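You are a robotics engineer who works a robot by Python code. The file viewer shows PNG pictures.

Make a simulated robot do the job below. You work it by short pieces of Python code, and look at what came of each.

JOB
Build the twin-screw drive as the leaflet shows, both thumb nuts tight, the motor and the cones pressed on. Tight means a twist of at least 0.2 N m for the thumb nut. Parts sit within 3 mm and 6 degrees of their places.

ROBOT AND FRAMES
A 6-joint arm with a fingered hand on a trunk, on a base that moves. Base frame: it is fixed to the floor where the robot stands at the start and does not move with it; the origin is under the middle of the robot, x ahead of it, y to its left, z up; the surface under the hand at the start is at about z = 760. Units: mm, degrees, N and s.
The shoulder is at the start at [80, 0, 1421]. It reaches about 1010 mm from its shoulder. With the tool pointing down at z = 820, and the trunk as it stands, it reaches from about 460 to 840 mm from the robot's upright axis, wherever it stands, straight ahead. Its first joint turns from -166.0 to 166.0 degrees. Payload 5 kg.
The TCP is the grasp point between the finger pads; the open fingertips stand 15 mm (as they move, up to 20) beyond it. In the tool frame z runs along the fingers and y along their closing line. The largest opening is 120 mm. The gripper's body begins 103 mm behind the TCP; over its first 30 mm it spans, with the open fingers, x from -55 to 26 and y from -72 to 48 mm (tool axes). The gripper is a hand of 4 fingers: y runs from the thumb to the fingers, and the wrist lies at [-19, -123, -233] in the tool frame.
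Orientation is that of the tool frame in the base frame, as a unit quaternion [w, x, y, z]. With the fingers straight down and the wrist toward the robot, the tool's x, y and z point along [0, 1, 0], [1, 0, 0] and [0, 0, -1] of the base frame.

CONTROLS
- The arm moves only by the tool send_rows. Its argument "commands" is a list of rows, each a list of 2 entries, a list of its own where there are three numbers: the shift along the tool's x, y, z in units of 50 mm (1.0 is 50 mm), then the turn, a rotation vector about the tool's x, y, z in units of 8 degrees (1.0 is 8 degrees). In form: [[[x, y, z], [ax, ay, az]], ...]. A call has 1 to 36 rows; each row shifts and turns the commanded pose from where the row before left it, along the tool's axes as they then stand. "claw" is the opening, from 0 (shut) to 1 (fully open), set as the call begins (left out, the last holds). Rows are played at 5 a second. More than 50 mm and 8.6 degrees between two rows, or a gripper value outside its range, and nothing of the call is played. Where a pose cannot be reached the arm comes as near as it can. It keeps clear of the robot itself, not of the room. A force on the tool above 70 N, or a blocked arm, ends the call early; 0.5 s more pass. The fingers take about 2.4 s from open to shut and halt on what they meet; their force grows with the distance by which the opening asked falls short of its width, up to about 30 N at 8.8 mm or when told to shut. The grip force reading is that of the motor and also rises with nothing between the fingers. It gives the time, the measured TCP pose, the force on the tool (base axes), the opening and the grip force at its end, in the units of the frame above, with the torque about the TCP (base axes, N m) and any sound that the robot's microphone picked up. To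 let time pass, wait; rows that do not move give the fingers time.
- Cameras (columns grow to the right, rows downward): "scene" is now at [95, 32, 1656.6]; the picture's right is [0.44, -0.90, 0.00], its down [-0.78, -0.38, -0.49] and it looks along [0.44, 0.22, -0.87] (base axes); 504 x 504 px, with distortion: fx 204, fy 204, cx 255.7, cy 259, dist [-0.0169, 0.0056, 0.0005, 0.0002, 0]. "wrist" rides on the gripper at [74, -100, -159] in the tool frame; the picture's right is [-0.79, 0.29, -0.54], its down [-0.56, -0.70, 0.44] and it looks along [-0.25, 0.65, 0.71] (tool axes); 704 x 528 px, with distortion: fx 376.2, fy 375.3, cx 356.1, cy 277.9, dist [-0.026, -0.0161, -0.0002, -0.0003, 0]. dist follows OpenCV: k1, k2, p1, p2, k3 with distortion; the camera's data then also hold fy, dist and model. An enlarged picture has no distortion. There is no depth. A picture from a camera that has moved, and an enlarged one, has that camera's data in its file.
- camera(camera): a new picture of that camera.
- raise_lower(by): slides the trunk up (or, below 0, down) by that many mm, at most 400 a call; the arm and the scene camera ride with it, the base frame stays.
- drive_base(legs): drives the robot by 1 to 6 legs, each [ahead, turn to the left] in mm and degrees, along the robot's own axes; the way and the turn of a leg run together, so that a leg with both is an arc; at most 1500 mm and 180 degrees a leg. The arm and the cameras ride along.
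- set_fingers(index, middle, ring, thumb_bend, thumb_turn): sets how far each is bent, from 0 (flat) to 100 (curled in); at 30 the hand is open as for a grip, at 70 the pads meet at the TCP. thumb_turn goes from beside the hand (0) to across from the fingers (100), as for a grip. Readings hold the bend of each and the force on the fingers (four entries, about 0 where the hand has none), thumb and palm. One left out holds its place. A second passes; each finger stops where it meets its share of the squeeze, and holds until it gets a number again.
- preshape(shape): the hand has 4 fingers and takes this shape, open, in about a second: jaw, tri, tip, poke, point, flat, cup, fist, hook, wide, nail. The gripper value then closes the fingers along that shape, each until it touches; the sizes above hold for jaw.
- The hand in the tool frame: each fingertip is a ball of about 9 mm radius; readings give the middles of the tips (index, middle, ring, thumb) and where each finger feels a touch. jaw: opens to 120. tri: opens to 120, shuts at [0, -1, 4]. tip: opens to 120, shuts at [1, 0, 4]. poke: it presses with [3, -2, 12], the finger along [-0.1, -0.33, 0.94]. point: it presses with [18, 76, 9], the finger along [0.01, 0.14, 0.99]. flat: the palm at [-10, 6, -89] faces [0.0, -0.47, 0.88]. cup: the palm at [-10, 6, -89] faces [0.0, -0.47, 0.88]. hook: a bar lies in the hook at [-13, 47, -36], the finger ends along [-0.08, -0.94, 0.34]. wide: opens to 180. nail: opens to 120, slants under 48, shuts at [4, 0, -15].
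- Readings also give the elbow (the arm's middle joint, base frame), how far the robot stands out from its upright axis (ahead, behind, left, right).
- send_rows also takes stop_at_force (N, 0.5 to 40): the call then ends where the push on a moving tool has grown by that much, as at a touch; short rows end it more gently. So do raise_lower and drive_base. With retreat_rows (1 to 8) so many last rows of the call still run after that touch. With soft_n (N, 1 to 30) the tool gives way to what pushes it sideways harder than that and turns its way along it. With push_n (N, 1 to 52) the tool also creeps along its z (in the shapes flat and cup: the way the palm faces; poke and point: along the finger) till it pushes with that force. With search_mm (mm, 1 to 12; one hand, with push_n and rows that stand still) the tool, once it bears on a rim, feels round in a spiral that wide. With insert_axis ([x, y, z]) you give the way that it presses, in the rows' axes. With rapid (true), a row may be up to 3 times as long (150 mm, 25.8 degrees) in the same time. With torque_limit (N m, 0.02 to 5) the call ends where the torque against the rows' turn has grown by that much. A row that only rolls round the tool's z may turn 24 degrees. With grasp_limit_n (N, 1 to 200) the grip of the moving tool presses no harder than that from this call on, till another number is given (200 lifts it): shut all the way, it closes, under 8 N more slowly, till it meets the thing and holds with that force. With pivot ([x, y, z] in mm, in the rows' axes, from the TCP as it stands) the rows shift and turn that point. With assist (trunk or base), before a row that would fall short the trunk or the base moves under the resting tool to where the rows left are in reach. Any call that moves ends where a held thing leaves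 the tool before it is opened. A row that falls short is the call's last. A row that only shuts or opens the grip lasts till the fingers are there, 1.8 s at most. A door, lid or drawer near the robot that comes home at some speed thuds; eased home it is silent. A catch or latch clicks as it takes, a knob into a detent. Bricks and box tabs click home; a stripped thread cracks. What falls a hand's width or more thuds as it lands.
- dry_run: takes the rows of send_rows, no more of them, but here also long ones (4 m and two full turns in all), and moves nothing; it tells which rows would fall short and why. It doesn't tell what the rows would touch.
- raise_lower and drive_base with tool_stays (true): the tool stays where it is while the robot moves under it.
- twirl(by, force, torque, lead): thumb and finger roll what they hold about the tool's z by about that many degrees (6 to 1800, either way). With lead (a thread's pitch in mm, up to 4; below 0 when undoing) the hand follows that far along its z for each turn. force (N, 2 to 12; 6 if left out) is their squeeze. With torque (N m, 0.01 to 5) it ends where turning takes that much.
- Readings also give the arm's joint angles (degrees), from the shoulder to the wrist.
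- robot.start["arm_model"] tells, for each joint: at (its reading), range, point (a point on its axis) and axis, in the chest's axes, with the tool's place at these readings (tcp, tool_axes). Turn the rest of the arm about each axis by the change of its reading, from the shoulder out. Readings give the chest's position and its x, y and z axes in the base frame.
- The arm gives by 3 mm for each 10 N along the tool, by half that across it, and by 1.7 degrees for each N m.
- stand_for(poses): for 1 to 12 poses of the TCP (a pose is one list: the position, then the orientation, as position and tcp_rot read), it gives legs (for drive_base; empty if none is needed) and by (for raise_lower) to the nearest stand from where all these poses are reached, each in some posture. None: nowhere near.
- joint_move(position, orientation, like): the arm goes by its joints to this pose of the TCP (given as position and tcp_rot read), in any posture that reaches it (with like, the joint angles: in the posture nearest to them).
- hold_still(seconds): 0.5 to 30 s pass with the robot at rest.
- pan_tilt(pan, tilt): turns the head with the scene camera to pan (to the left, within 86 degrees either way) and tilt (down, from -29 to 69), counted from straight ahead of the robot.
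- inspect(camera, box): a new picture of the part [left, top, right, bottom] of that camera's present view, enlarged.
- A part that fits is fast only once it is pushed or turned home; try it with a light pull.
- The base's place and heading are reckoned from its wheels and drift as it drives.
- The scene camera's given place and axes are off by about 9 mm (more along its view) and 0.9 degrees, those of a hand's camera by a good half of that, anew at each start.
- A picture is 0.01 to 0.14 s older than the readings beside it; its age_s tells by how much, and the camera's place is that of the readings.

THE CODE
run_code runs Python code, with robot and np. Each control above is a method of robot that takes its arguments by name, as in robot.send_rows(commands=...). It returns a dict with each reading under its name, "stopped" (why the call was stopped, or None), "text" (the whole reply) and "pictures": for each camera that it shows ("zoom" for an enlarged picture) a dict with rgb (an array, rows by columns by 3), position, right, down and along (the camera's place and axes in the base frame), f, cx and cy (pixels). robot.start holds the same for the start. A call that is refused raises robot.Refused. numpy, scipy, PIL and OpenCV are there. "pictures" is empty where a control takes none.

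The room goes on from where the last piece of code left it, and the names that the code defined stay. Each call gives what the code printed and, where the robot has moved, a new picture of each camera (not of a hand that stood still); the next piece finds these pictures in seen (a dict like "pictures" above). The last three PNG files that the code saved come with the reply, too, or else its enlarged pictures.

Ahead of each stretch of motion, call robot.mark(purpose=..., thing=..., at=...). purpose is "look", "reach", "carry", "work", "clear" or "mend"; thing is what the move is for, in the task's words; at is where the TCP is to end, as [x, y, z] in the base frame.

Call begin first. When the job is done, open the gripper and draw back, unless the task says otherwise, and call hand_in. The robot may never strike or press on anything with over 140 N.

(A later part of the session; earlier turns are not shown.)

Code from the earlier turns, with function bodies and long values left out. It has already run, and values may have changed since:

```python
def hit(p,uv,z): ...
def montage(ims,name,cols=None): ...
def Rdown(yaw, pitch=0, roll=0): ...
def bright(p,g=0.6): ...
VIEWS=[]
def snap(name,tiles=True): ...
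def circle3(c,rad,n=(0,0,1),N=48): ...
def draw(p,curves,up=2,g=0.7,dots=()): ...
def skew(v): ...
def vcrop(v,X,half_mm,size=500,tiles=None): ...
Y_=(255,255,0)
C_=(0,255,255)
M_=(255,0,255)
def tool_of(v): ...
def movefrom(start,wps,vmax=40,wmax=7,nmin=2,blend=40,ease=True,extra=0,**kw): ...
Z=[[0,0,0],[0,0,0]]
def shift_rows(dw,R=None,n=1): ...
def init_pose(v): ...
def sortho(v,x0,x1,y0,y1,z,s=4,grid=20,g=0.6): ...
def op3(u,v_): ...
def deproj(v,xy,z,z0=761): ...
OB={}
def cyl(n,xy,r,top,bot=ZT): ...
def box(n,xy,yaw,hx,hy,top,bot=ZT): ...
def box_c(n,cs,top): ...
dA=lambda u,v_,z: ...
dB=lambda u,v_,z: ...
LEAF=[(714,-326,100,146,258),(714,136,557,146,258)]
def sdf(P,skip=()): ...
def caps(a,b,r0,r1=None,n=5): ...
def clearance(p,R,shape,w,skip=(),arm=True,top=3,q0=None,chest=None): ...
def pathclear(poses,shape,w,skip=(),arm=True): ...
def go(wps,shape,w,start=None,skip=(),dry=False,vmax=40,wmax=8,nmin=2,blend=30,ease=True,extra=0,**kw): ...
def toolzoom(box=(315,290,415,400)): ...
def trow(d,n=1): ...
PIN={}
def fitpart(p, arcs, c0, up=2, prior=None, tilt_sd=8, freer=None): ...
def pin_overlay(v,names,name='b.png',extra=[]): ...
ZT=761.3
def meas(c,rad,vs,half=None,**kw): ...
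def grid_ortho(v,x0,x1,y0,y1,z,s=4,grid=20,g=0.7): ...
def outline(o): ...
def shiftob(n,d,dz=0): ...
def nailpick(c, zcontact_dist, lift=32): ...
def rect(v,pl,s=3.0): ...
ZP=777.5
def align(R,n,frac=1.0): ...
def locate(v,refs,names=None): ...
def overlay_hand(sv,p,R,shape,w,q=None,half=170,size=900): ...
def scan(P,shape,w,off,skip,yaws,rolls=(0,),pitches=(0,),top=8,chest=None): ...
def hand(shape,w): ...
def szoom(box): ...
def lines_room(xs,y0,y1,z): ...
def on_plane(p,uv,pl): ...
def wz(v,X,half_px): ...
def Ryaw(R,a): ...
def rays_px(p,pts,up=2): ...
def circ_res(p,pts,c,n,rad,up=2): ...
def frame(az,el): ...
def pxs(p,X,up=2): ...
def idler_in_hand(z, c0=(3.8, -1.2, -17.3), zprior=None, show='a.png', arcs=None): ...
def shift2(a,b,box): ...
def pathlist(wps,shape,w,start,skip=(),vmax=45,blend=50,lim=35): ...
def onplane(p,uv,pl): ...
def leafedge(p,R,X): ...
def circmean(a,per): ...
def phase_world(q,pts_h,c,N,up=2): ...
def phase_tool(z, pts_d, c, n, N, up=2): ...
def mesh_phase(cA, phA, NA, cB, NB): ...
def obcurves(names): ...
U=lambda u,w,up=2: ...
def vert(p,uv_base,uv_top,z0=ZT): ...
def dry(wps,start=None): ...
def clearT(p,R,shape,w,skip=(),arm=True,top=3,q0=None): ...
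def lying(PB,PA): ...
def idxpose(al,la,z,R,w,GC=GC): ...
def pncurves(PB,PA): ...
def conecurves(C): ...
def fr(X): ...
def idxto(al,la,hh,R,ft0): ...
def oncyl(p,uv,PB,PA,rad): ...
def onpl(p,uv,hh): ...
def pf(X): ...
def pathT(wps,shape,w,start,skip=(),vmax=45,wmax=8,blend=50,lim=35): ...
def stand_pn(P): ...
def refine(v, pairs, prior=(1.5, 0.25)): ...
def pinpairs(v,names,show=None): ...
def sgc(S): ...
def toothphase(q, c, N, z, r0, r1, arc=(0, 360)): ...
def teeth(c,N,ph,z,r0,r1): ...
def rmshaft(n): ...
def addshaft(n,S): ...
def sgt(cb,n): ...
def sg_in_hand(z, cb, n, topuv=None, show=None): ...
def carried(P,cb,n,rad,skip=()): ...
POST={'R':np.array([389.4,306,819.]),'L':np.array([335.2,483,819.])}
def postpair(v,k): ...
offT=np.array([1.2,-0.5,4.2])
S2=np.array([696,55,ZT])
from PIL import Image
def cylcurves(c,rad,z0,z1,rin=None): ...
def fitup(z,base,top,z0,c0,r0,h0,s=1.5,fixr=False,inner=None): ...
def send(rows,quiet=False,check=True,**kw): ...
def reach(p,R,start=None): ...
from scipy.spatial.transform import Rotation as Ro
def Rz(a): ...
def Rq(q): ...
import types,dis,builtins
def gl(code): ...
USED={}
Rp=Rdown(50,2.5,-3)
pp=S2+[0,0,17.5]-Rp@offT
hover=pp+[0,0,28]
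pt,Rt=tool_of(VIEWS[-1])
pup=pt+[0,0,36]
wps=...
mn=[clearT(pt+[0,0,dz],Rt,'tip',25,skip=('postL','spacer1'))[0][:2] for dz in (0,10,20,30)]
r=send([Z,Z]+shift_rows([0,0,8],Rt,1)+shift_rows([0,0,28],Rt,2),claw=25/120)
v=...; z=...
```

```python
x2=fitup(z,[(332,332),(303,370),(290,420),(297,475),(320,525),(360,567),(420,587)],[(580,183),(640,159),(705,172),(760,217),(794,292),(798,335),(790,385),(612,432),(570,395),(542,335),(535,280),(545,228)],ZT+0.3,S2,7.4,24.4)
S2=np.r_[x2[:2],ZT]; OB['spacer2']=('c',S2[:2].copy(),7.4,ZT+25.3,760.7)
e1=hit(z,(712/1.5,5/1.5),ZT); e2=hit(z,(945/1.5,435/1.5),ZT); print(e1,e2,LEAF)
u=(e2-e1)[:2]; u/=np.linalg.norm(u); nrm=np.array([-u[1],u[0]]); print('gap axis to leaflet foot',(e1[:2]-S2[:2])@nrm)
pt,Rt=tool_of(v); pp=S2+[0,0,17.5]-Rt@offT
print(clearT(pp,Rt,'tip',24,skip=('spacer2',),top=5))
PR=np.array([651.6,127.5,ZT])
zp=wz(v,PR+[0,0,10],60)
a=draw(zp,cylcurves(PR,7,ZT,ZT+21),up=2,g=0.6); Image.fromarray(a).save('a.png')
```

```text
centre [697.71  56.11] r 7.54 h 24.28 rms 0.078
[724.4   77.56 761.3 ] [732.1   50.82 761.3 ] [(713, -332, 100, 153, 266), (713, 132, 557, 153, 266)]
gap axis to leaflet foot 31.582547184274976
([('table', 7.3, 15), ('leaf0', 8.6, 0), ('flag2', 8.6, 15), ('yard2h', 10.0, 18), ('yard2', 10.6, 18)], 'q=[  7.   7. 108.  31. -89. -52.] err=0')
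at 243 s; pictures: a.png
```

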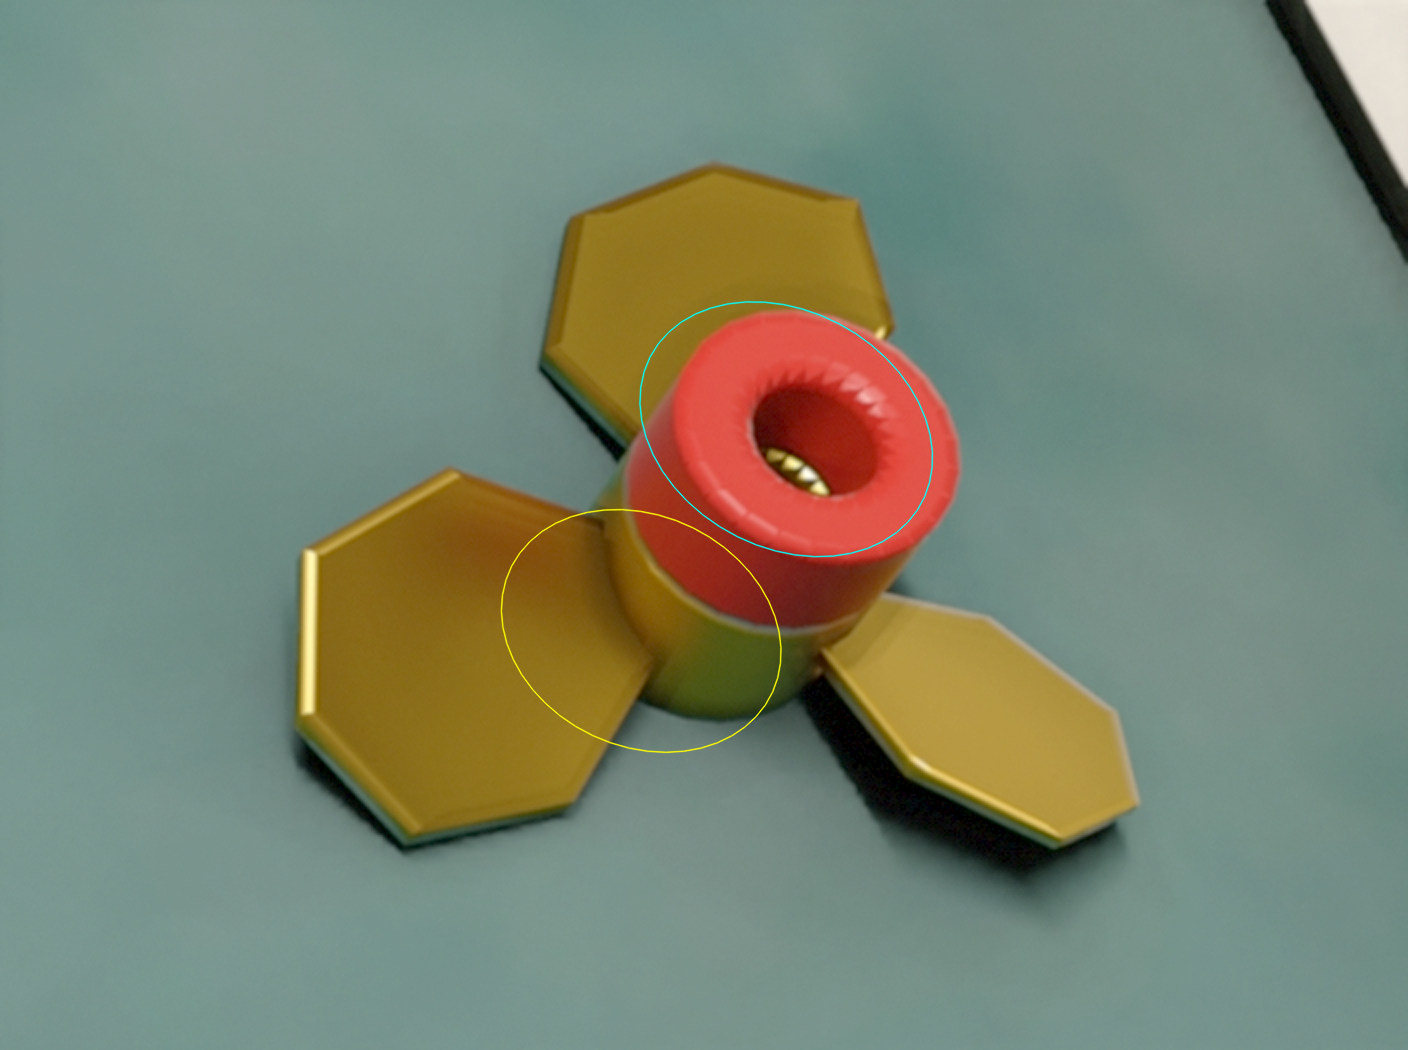

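```python
xp=fitup(zp,[(640,700),(680,714),(720,720),(770,711),(805,690)],[(790,310),(735,325),(690,365),(673,410),(685,470),(740,535),(830,562),(905,553),(950,505),(960,455),(940,395),(885,340)],ZT+0.3,PR,7,17,s=2,inner=[(752,425),(878,460),(800,388),(830,497)])
PR=np.r_[xp[:2],ZT]; ZPROP=zp
for hh in (8,9,10): print(hh,[round(np.linalg.norm(hit(zp,U(*q),ZT+hh)[:2]-PR[:2]),2) for q in [(628,500),(650,565),(700,605),(780,628),(850,620)]])
for q,hh in [((410,845),0.5),((300,725),2),((305,550),7),((450,468),9),((545,360),2),((572,218),1),((715,163),3),((858,202),6),((1138,803),3),((1115,712),1),((1058,842),7),((915,765),9)]:
    X=hit(zp,U(*q),ZT+hh)-PR; print(q,hh,round(np.hypot(*X[:2]),1),round(np.degrees(np.arctan2(X[1],X[0]))))
d=pp-pt
r=send(shift_rows(d*[1,1,0.25],Rt,1)+shift_rows(d*[0,0,0.55],Rt,1)+shift_rows(d*[0,0,0.2],Rt,1))
if r['stopped'] is None and abs(r['position'][2]-pp[2])<3:
    r=send([Z]*5,claw=0,grasp_limit_n=6)
    print(r.get('touch'))
    if 9<r['grip_width']<15:
        robot.mark(purpose='carry',thing='second spacer',at=[float(POST['R'][0]),float(POST['R'][1]),ZP+22])
        r=send(shift_rows([0,0,6],Rt,1)+shift_rows([-3,-1,28],Rt,2))
        print(r.get('touch'))
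        zt=toolzoom((290,310,400,400))
        c_top=Rt.T@(S2+[0,0,24.6]-pp); ax0=Rt.T@np.array([0,0,1.])
        print(c_top,ax0)
        a=draw(zt,[(circle3(c_top,7.4,ax0),C_),(circle3(c_top-24.6*ax0,7.4,ax0),Y_)],up=2,g=0.45); Image.fromarray(a).save('a.png')
```

```text
centre [654.75 129.24] r 7.11 h 16.97 rms 0.154
 inner r [np.float64(3.27), np.float64(3.0), np.float64(2.79), np.float64(3.36)]
8 [np.float64(6.19), np.float64(6.03), np.float64(5.7), np.float64(5.77), np.float64(6.61)]
9 [np.float64(6.51), np.float64(6.64), np.float64(6.38), np.float64(6.28), np.float64(6.78)]
10 [np.float64(6.89), np.float64(7.26), np.float64(7.07), np.float64(6.83), np.float64(7.02)]
(410, 845) 0.5 21.5 -140
(300, 725) 2 22.6 -158
(305, 550) 7 21.3 -176
(450, 468) 9 14.9 172
(545, 360) 2 14.3 117
(572, 218) 1 22.5 99
(715, 163) 3 25.5 81
(858, 202) 6 23.7 65
(1138, 803) 3 24.2 -33
(1115, 712) 1 22.2 -18
(1058, 842) 7 21.8 -53
(915, 765) 9 14.9 -69
stopped: None | time=244.2 position=[699.7, 55.7, 782.1] ft_force=[0.2, -1.1, -0.3] moment=[0.02, -0.04, 0.0] grip_width=24.0 finger_force=0.1 finger forces=[0.1, 0.0, 0.0, 0.0, 0.1, 0.1] fingertips=[[0.7, 21.4, 5.5], [-11.8, -3.9, -56.3], [-33.0, -9.5, -64.9], [0.2, -22.0, 4.1]] joint angles=[7.5, 7.1, 0.0, 107.8, 31.1, -88.8, -51.6] robot x, y, heading=[132.3, 2.3, -0.0] stands out=[633.0, 296.0, 338.0, 338.0]
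stopped: None | time=246.1 position=[699.6, 55.7, 782.2] ft_force=[0.6, -0.5, -1.1] moment=[0.0, 0.01, -0.01] grip_width=10.4 finger_force=6.3 finger forces=[5.8, 0.1, 0.1, 0.1, 5.8, 0.0] fingertips=[[2.3, 13.4, 5.0], [-11.2, -4.3, -68.1], [-32.5, -6.6, -75.6], [-0.7, -14.2, 3.5]] joint angles=[7.5, 7.0, 0.0, 107.9, 31.1, -88.7, -51.6] robot x, y, heading=[132.3, 2.3, -0.0] stands out=[632.0, 296.0, 338.0, 338.0]
[[1.1, 6.8, 4.3], None, None, [-0.2, -7.2, 4.5]]
stopped: None | time=247.1 position=[696.0, 55.5, 816.4] ft_force=[0.4, 0.4, 0.2] moment=[0.01, -0.01, 0.0] grip_width=10.4 finger_force=5.8 finger forces=[5.7, 0.0, 0.1, 0.0, 5.8, 0.0] fingertips=[[2.3, 13.4, 5.0], [-11.6, -3.5, -69.3], [-33.1, -6.3, -78.1], [-0.7, -14.2, 3.5]] joint angles=[7.6, 8.3, 0.0, 112.3, 31.2, -93.6, -48.7] robot x, y, heading=[132.3, 2.3, -0.0] stands out=[629.0, 296.0, 338.0, 338.0]
[[1.8, 6.9, 4.2], None, None, [0.6, -6.7, 3.7]]
[ 0.84 -0.15 -2.88] [-0.05  0.05 -1.  ]
at 247 s; pictures: scene, wrist, a.png
```

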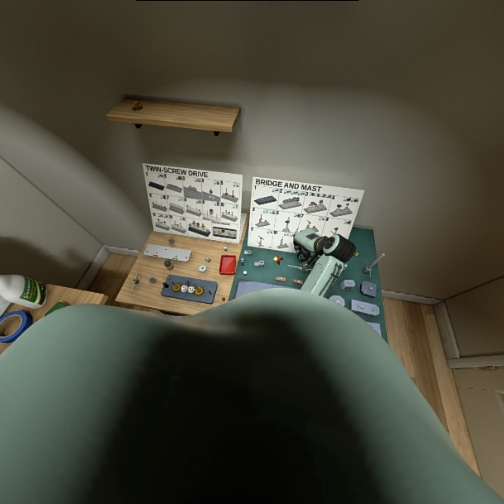

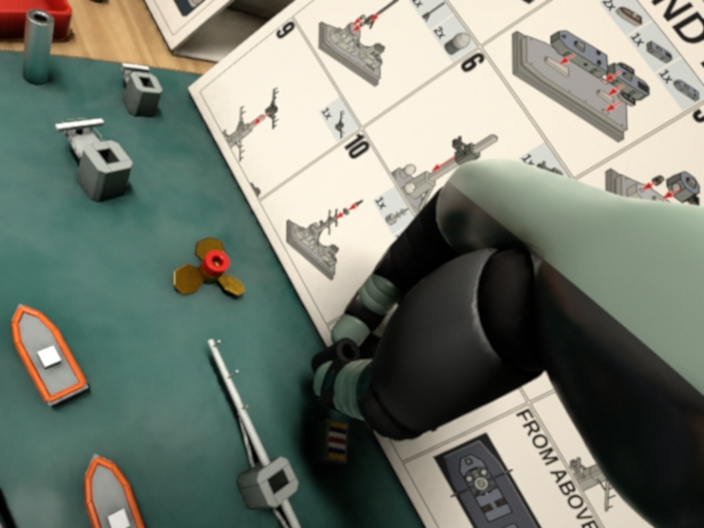

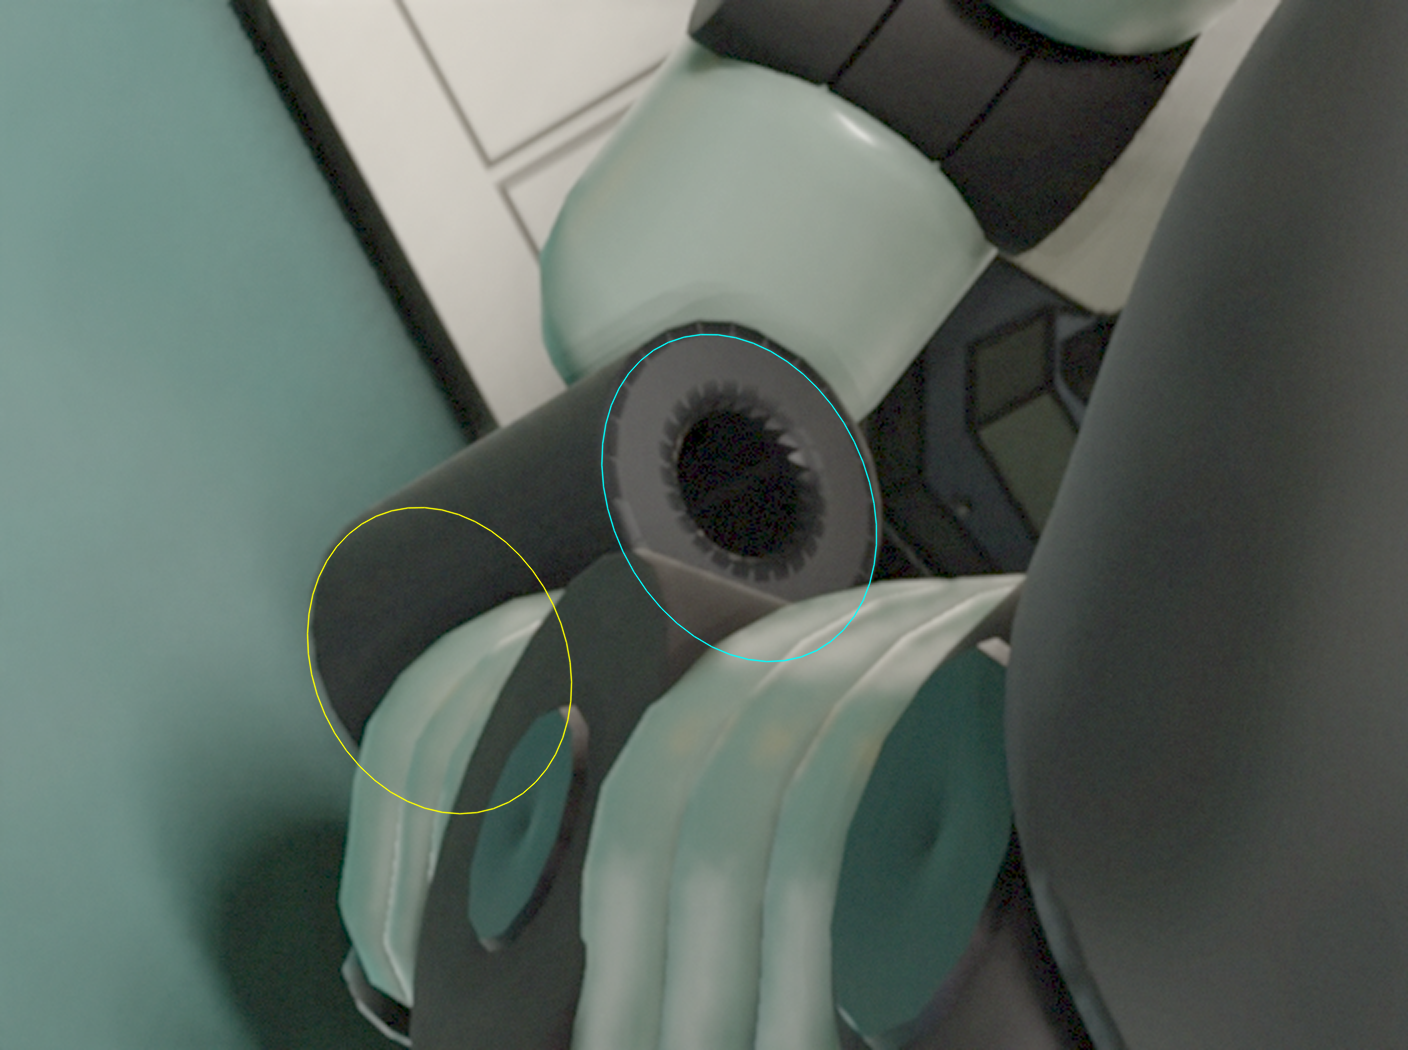

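```python
cbS=c_top+[0,0.45,0]-24.6*ax0; axS=ax0.copy()
Rpl=Rz(-28)@Rt
pq=POST['R']+[0,0,3]-Rpl@cbS
st=(pp+[-3,-1,34],Rt)
wps=[(np.array([670,65,852.]),Rt),(np.array([520,210,868.]),Rz(-15)@Rt),(np.r_[pq[:2]+[8,-8],864],Rpl),(pq+[0,0,8],Rpl),(pq,Rpl)]
poses=pathT(wps,'tip',12,st,skip=('spacer2',),lim=25,blend=40)
cl=carried(poses,cbS,axS,7.5,skip=('spacer2',)); print(cl)
mn=min(clearT(p,R,'tip',12,skip=('spacer2','postR'))[0][0][1] for p,R in poses); print(mn)
if mn>13:
    r=movefrom(st,wps,vmax=45,wmax=8,blend=40)
    v=snap('s2_over'); locate(v,[6,7,9,13,20,24,27]); print(tool_of(v)[0],pq)
    z=wz(v,POST['R']+[0,0,0],60)
    pt,Rt=tool_of(v)
    cb=pt+Rt@cbS; ax=Rt@axS
    a=draw(z,[(circle3(cb,7.4,ax),Y_),(circle3(cb+24.6*ax,7.4,ax),C_),(circle3(POST['R'],2),M_),(circle3(np.r_[POST['R'][:2],ZP],3),M_)],up=2,g=0.45); Image.fromarray(a).save('a.png'); print(cb,ax)
```

```text
12 [389. 307. 843.] [('postR', 14.3, 15), ('shR', 35.1, 0)] q=[ -77.  -11.  138.  -34. -102.   39.] err=0
rows 12 max dq 13.0
[(29.8, 'flag2'), (35.2, 'yard2'), (43.0, 'yard2'), (49.0, 'yard2'), (59.5, 'tower1'), (54.4, 'tower1'), (58.2, 'bdeck'), (51.3, 'bdeck'), (50.3, 'bdeck'), (62.8, 'bdeck'), (30.3, 'postR'), (15.6, 'postR'), (5.4, 'postR')]
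30.7
stopped: None | time=250.2 position=[389.5, 308.4, 842.9] ft_force=[0.5, -0.6, 0.5] moment=[-0.02, 0.01, 0.0] grip_width=10.5 finger_force=5.8 finger forces=[5.6, 0.0, 0.0, 0.1, 5.6, 0.1] fingertips=[[2.3, 13.4, 5.0], [-11.6, -3.5, -69.3], [-33.1, -6.3, -78.1], [-0.7, -14.2, 3.5]] joint angles=[-76.5, -10.6, 0.0, 138.1, -33.7, -101.5, 38.9] robot x, y, heading=[132.3, 2.4, -0.0] stands out=[315.0, 296.0, 354.0, 338.0]
reg n 32 inl 31 med 0.03 [ 0.23 -0.31  0.03 -0.03  0.04 -0.02]
[389.6  307.4  842.54] [388.91 307.39 842.77]
[389.34 308.36 820.79] [0. 0. 1.]
at 250 s; pictures: scene, wrist, a.png
```

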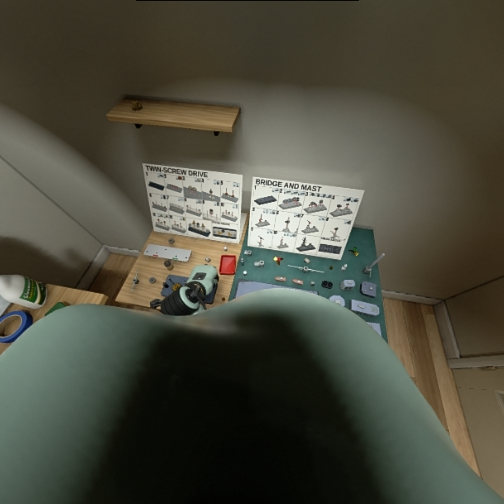

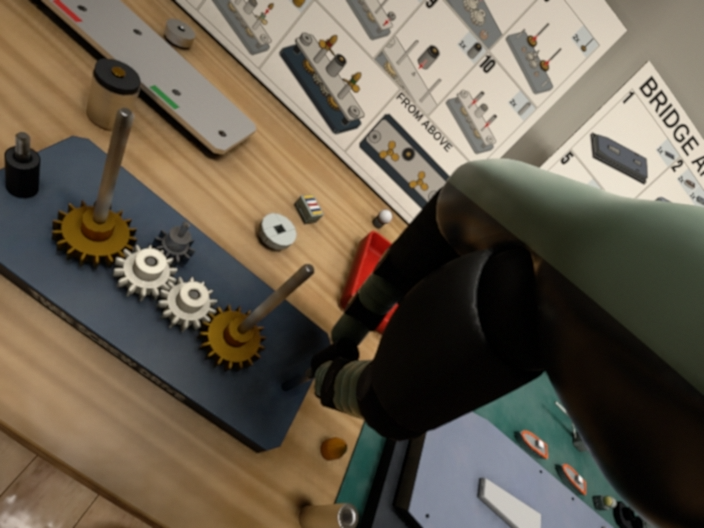

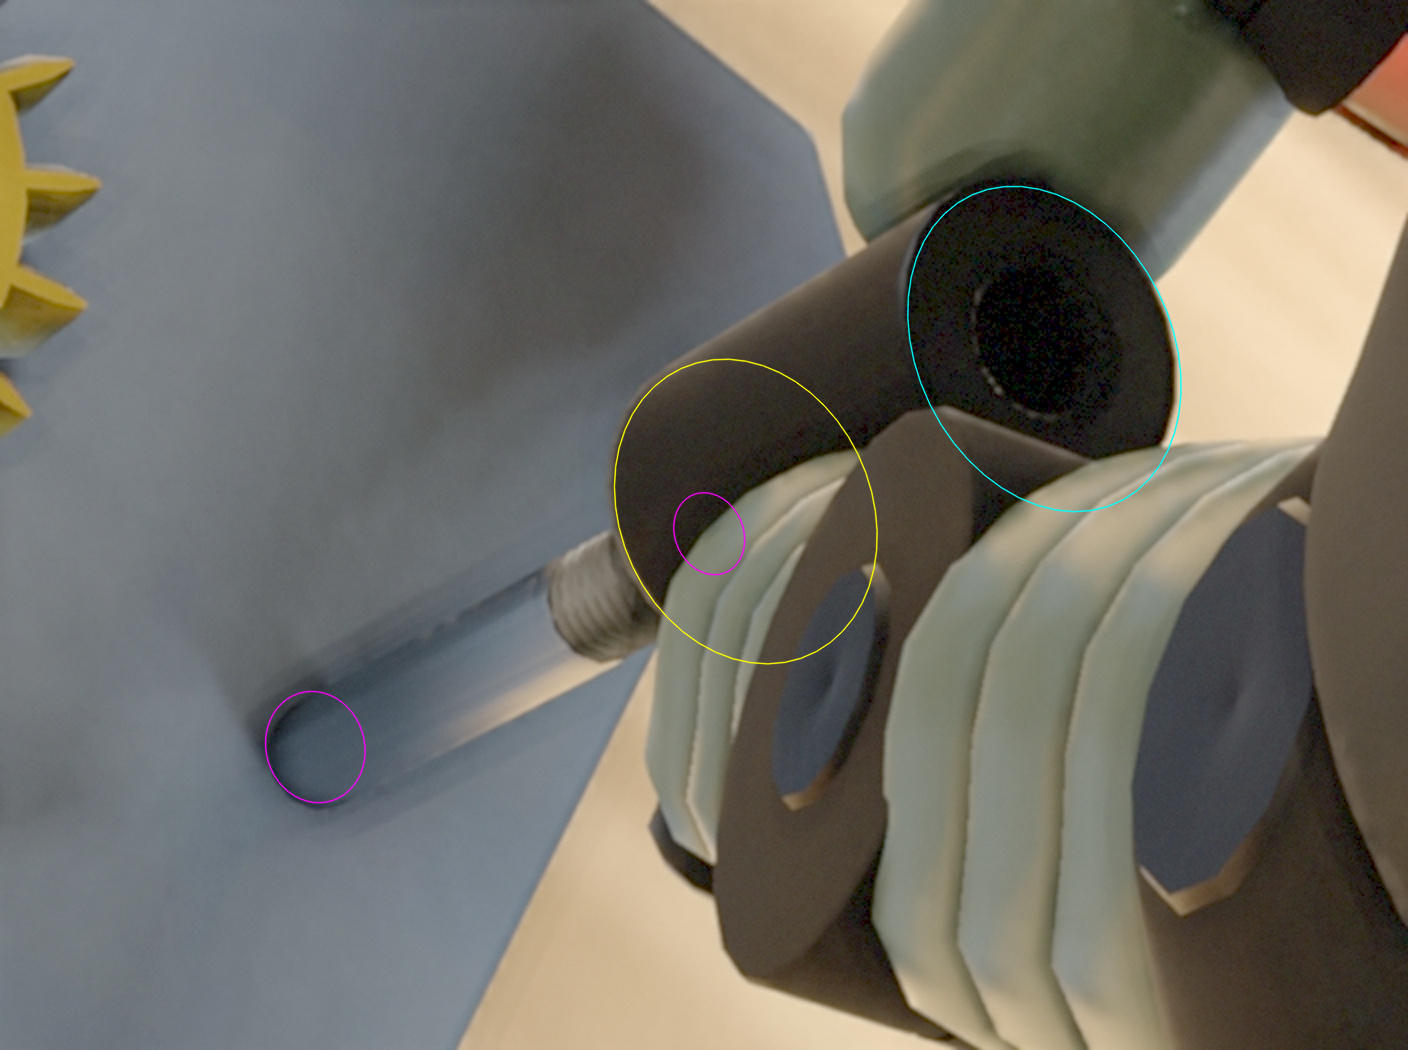

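```python
TOPS={'shR':np.r_[PIN['pinR'][:2],876.2],'shL':np.r_[PIN['pinL'][:2],876.2],'pn':np.array([380.8,416.26,813.4]),'postL':POST['L'].copy(),'postR':POST['R'].copy()}
RT={'shR':1.7,'shL':1.7,'pn':1.2,'postL':2,'postR':2}
def topzooms(v,keys,half=22):
    out={}; ims=[]
    for k in keys:
        try:
            zz=wz(v,TOPS[k],half); out[k]=zz
            ims.append(draw(zz,[(circle3(TOPS[k],RT[k]),M_)],up=1,g=0.6))
        except Exception as e: print(k,e)
    return out,ims
ZA,ims=topzooms(v,['shR','shL','pn','postL']); VA=v
montage(ims,'b.png',cols=2)
pb=hit(z,U(317,750),ZP); print(pb)
d=np.r_[pb[:2]-cb[:2],0]; print(d)
dz=cb[2]-ZP
rows=shift_rows(d+[0,0,-0.5],Rt,1)+shift_rows([0,0,-6],Rt,2)+shift_rows([0,0,-(dz-6.5-3)],Rt,7)+shift_rows([0,0,-4],Rt,3)
r=send(rows,stop_at_force=3.5)
print(r.get('touch'))
v=snap('s2_in'); locate(v,[6,7,9,13,20,24,27,VIEWS.index(VA) if False else len(VIEWS)-2]); pt,Rt=tool_of(v); cb=pt+Rt@cbS; ax=Rt@axS; print(pt,cb)
z=wz(v,np.r_[POST['R'][:2],ZP+18],60)
a=draw(z,[(circle3(np.r_[pb[:2],ZP],7.4),Y_),(circle3(np.r_[pb[:2],ZP+24.6],7.4),C_),(circle3(np.r_[pb[:2],818.0],2),M_)],up=2,g=0.45); Image.fromarray(a).save('a.png')
```

```text
[388.64 308.15 777.5 ]
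[-0.7  -0.21  0.  ]
stopped: None | time=253.2 position=[389.4, 308.1, 798.8] ft_force=[-0.7, -0.2, -0.7] moment=[-0.01, 0.06, -0.03] grip_width=10.4 finger_force=6.3 finger forces=[5.4, 0.0, 0.0, 0.0, 6.1, 0.0] fingertips=[[1.9, 12.8, 6.1], [-11.6, -3.5, -69.3], [-33.2, -5.3, -77.6], [-0.7, -14.2, 3.5]] joint angles=[-76.5, -14.0, 0.0, 132.7, -32.9, -94.1, 43.8] robot x, y, heading=[132.3, 2.4, -0.0] stands out=[315.0, 296.0, 353.0, 338.0]
[[2.1, 7.2, 4.7], None, None, [-0.1, -7.3, 3.6]]
reg n 73 inl 67 med 0.03 [ 0.43 -0.33 -0.62  0.11 -0.    0.05]
[389.5  307.35 797.97] [389.24 308.35 776.22]
at 253 s; pictures: scene, wrist, b.png, a.png
```

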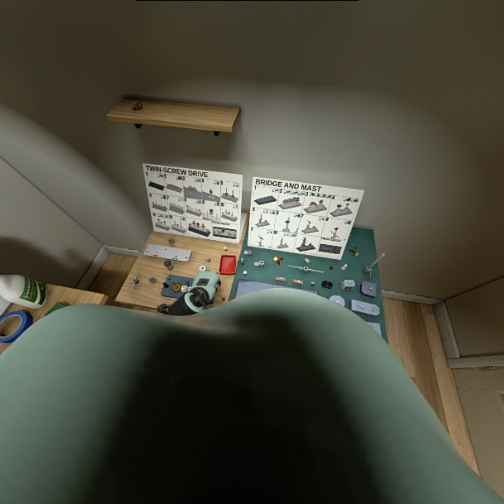

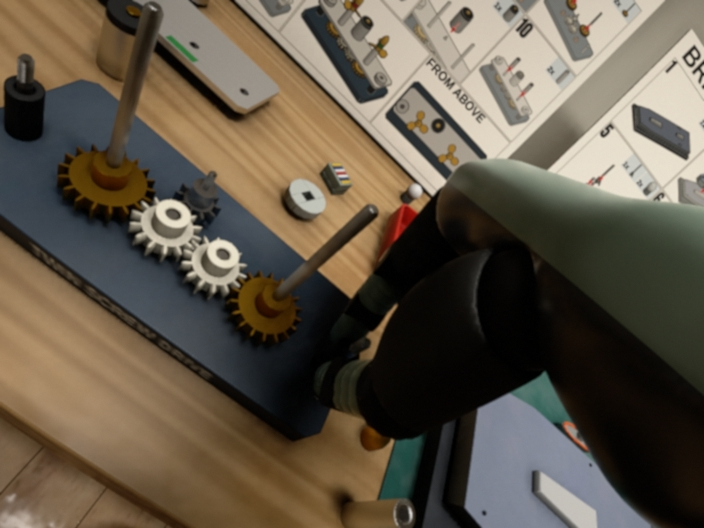

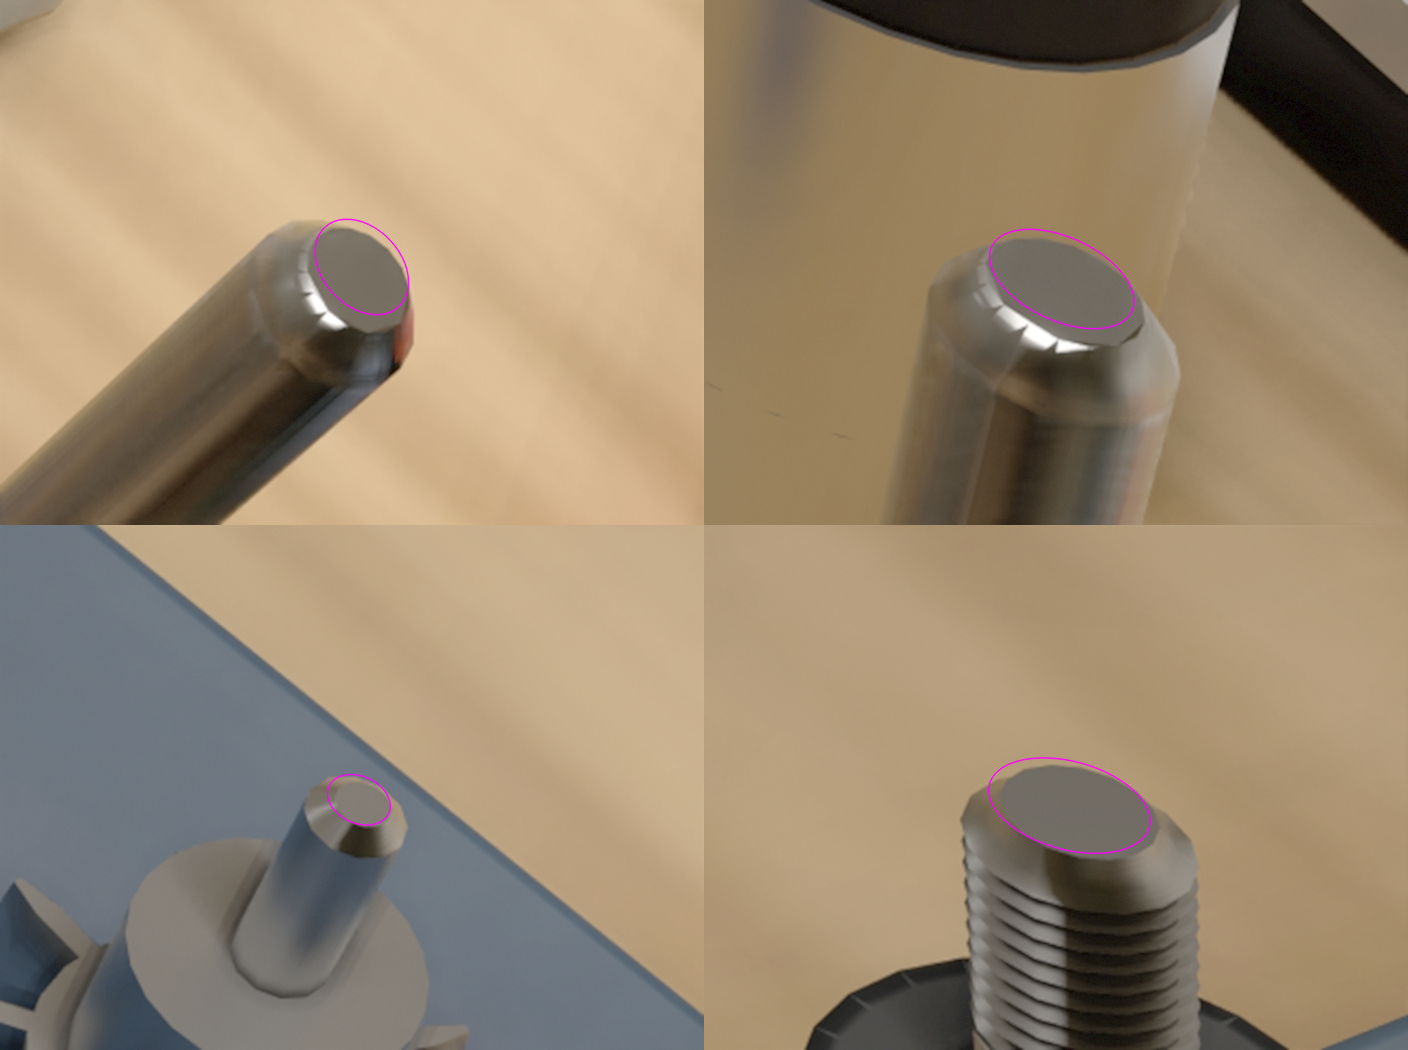

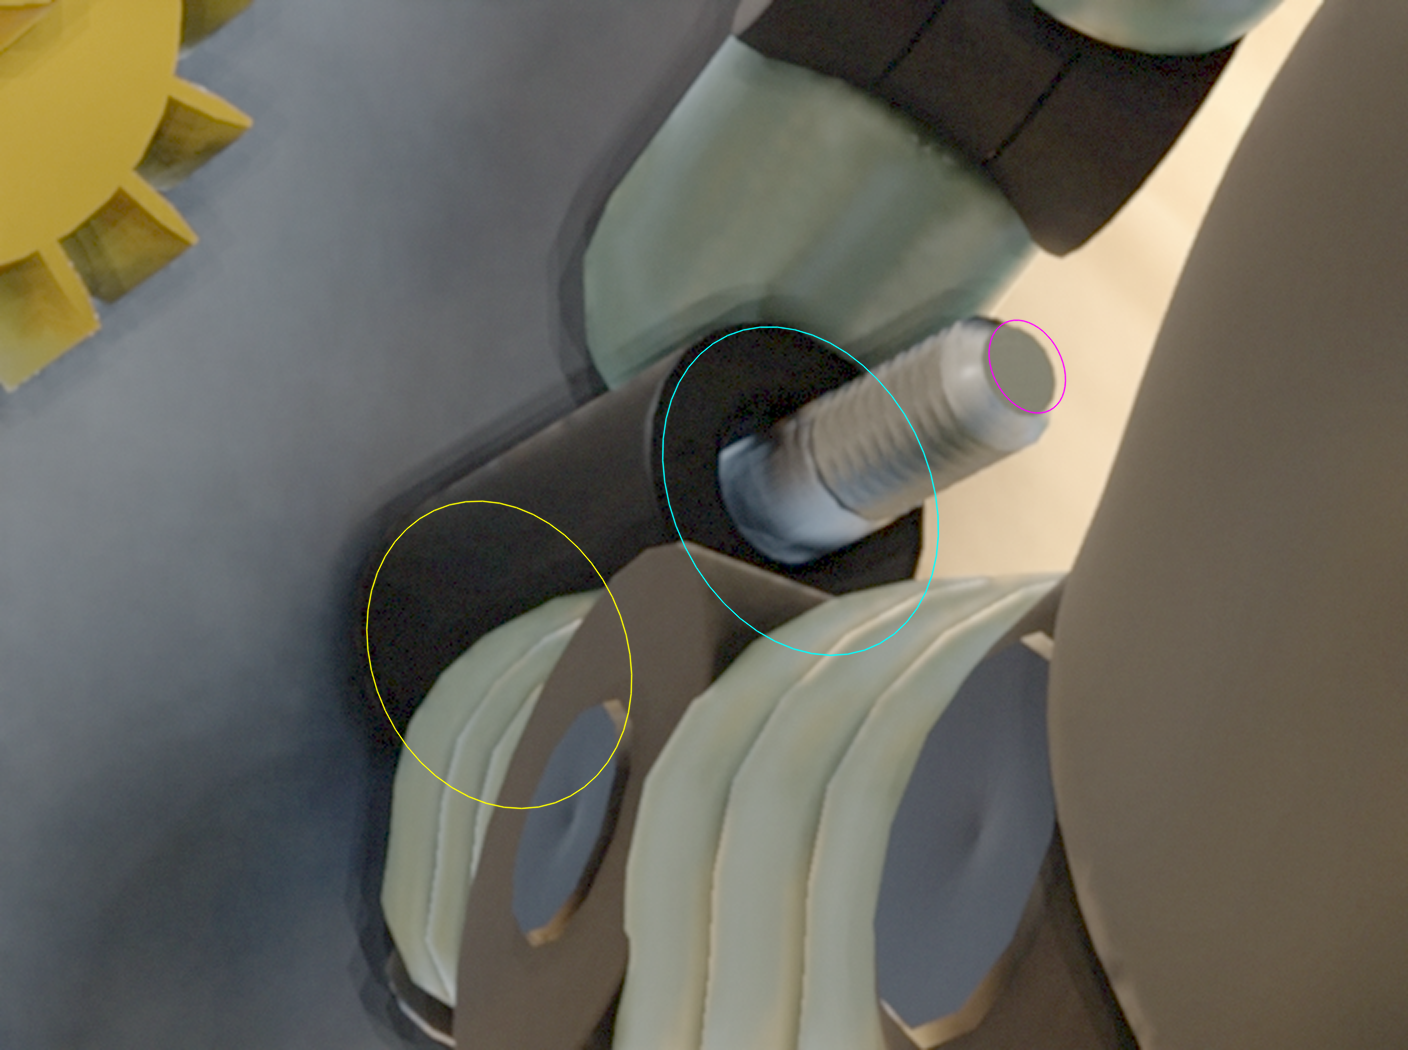

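```python
POST['R']=np.array([388.75,308.3,818.0]); OB['spacer2']=('c',POST['R'][:2].copy(),7.4,ZP+25.3,760.7)
OB['propR']=('c',PR[:2].copy(),7.1,ZT+18,760.7); OB['propRb']=('c',PR[:2].copy(),25,771,760.7)
pS=(pt.copy(),Rt.copy())
names={v['name']:i for i,v in enumerate(VIEWS)}
print({k:names[k] for k in list(names)[-22:]})
TPc=np.array([467.2,584.9,778.])
ims=[]
for k in ('sb_hover','sa_hover','sa_grip','s1_over'):
    q=vcrop(VIEWS[names[k]],TPc,120,size=700)
    ims.append(bright(q,0.7))
montage(ims,'a.png',cols=2)
z=robot.inspect(camera='scene',box=[138,232,200,278])['pictures']['zoom']
Image.fromarray(z['rgb']).resize((1200,int(1200*z['rgb'].shape[0]/z['rgb'].shape[1])),Image.LANCZOS).save('b.png')
```

```text
{'pn_in': 45, 'pn_placed': 46, 'sb_hover': 47, 'sb_grip': 48, 'sb_over': 49, 'sb_near': 50, 'sb_in': 51, 'sb_placed': 52, 'sa_hover': 53, 'sa_grip': 54, 'sa_over': 55, 'sa_near': 56, 'sa_in': 57, 's1_hover': 58, 's1_grip': 59, 's1_hover2': 60, 's1_grip2': 61, 's1_over': 62, 's1_in': 63, 's2_hover': 64, 's2_over': 65, 's2_in': 66}
at 253 s; pictures: a.png, b.png
```

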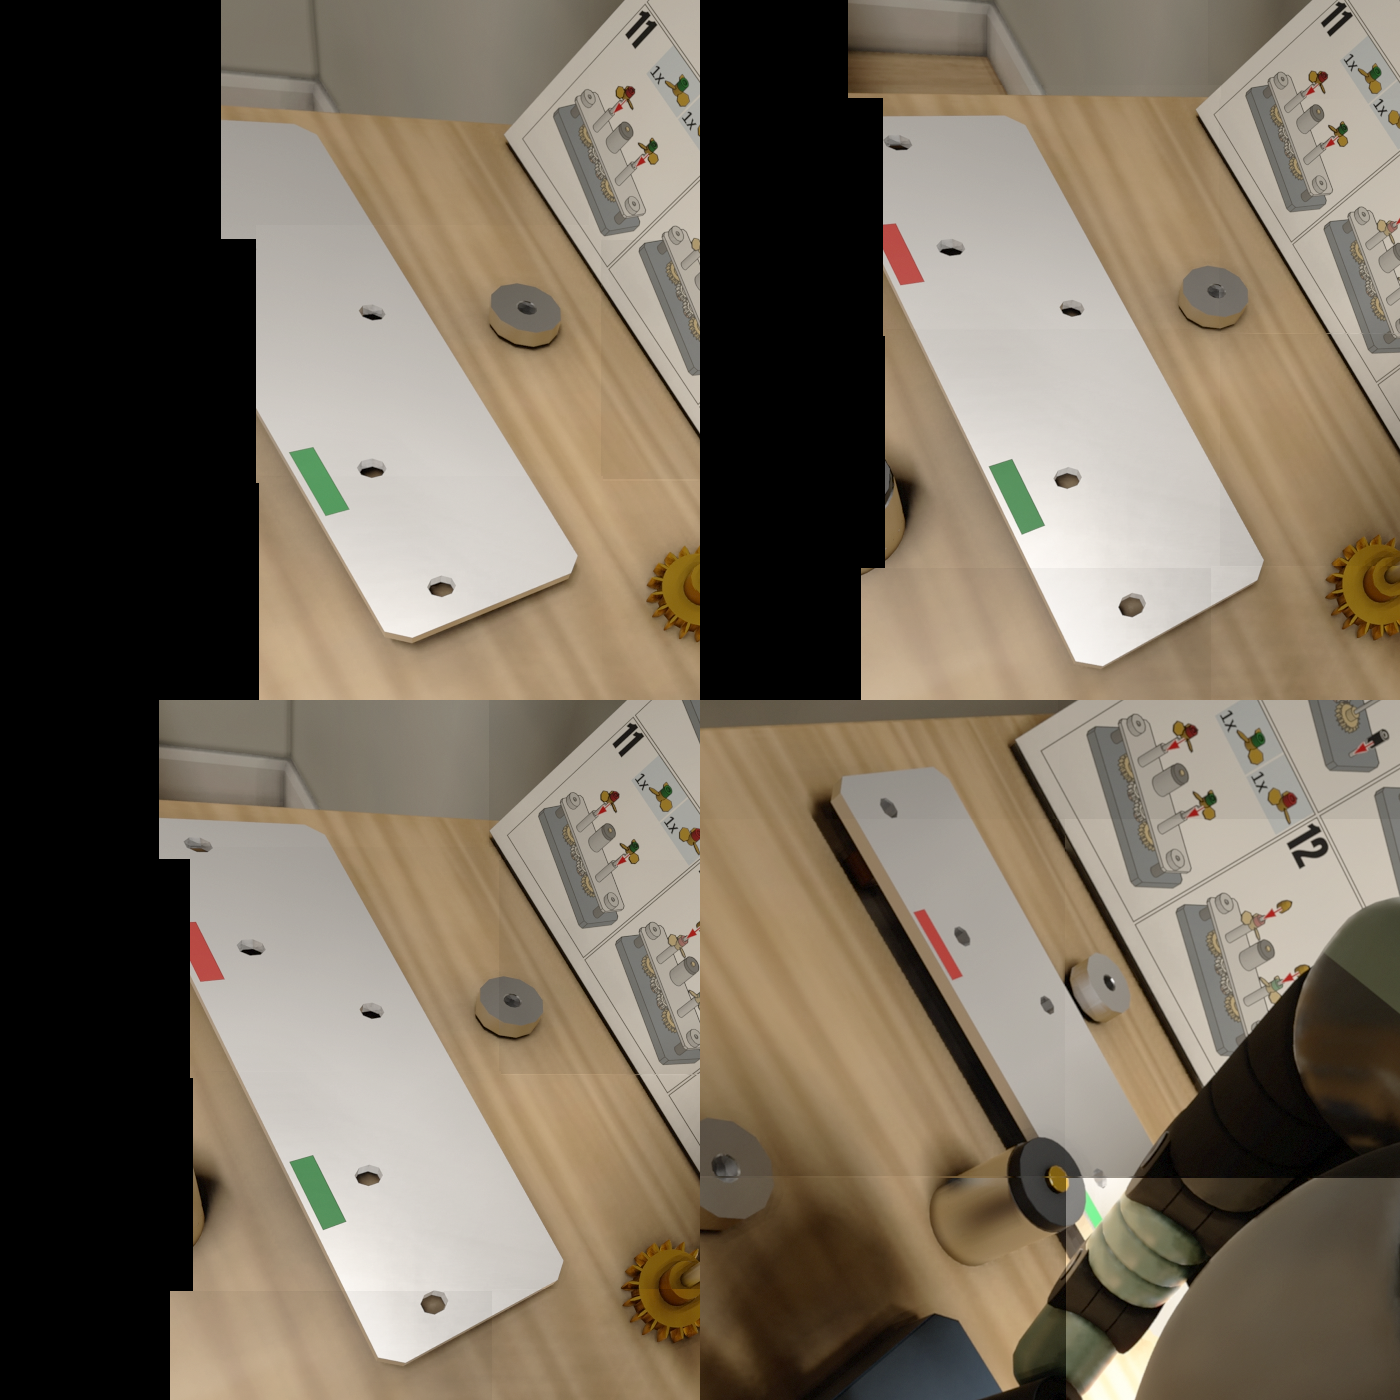

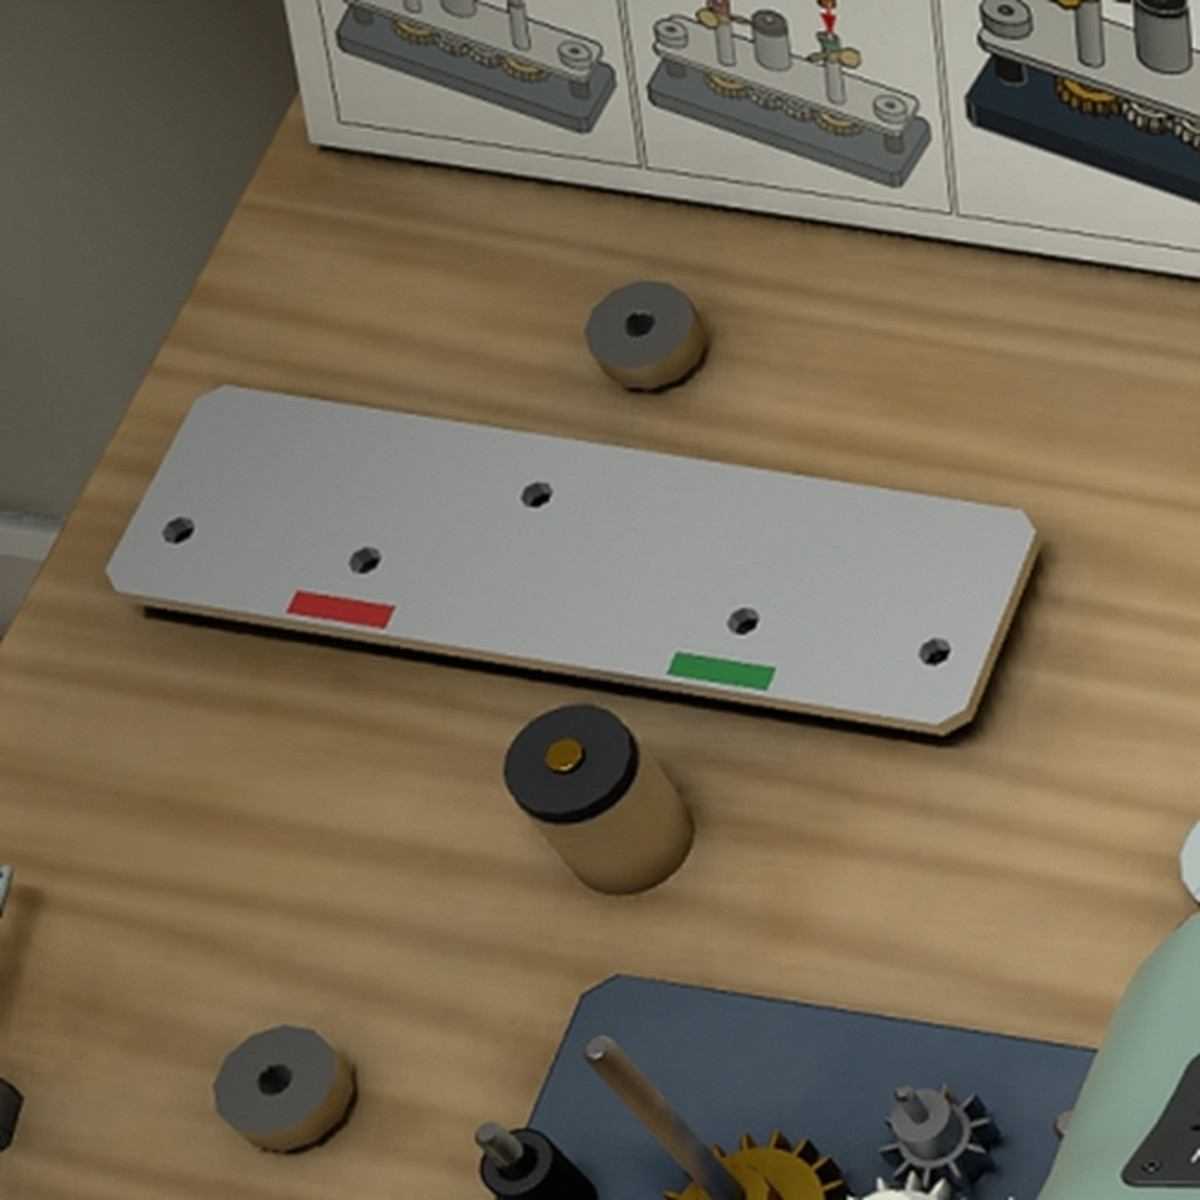

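```python
q=vcrop(VIEWS[53],TPc,120,size=700)
H0={'postL':(898-700,143),'shL':(950-700,247),'pn':(1072-700,308),'shR':(1068-700,477),'postR':(1132-700,605)}
HP={k:hit(q,uv,777.5) for k,uv in H0.items()}
print(HP)
ims=[];QC={}
for i in (53,47,62,63,65):
    for k in HP:
        try:
            qq=vcrop(VIEWS[i],HP[k],10,size=280); QC[i,k]=qq
            ims.append(draw(qq,[(circle3(HP[k],4.3),M_)],up=1,g=0.8))
        except Exception as e:
            ims.append(np.zeros((280,280,3),np.uint8))
montage(ims,'a.png',cols=5)
```

```text
{'postL': array([430.16, 670.55, 777.5 ]), 'shL': array([442.68, 626.57, 777.5 ]), 'pn': array([474.86, 602.42, 777.5 ]), 'shR': array([468.56, 538.22, 777.5 ]), 'postR': array([481.19, 493.76, 777.5 ])}
at 253 s; pictures: a.png
```

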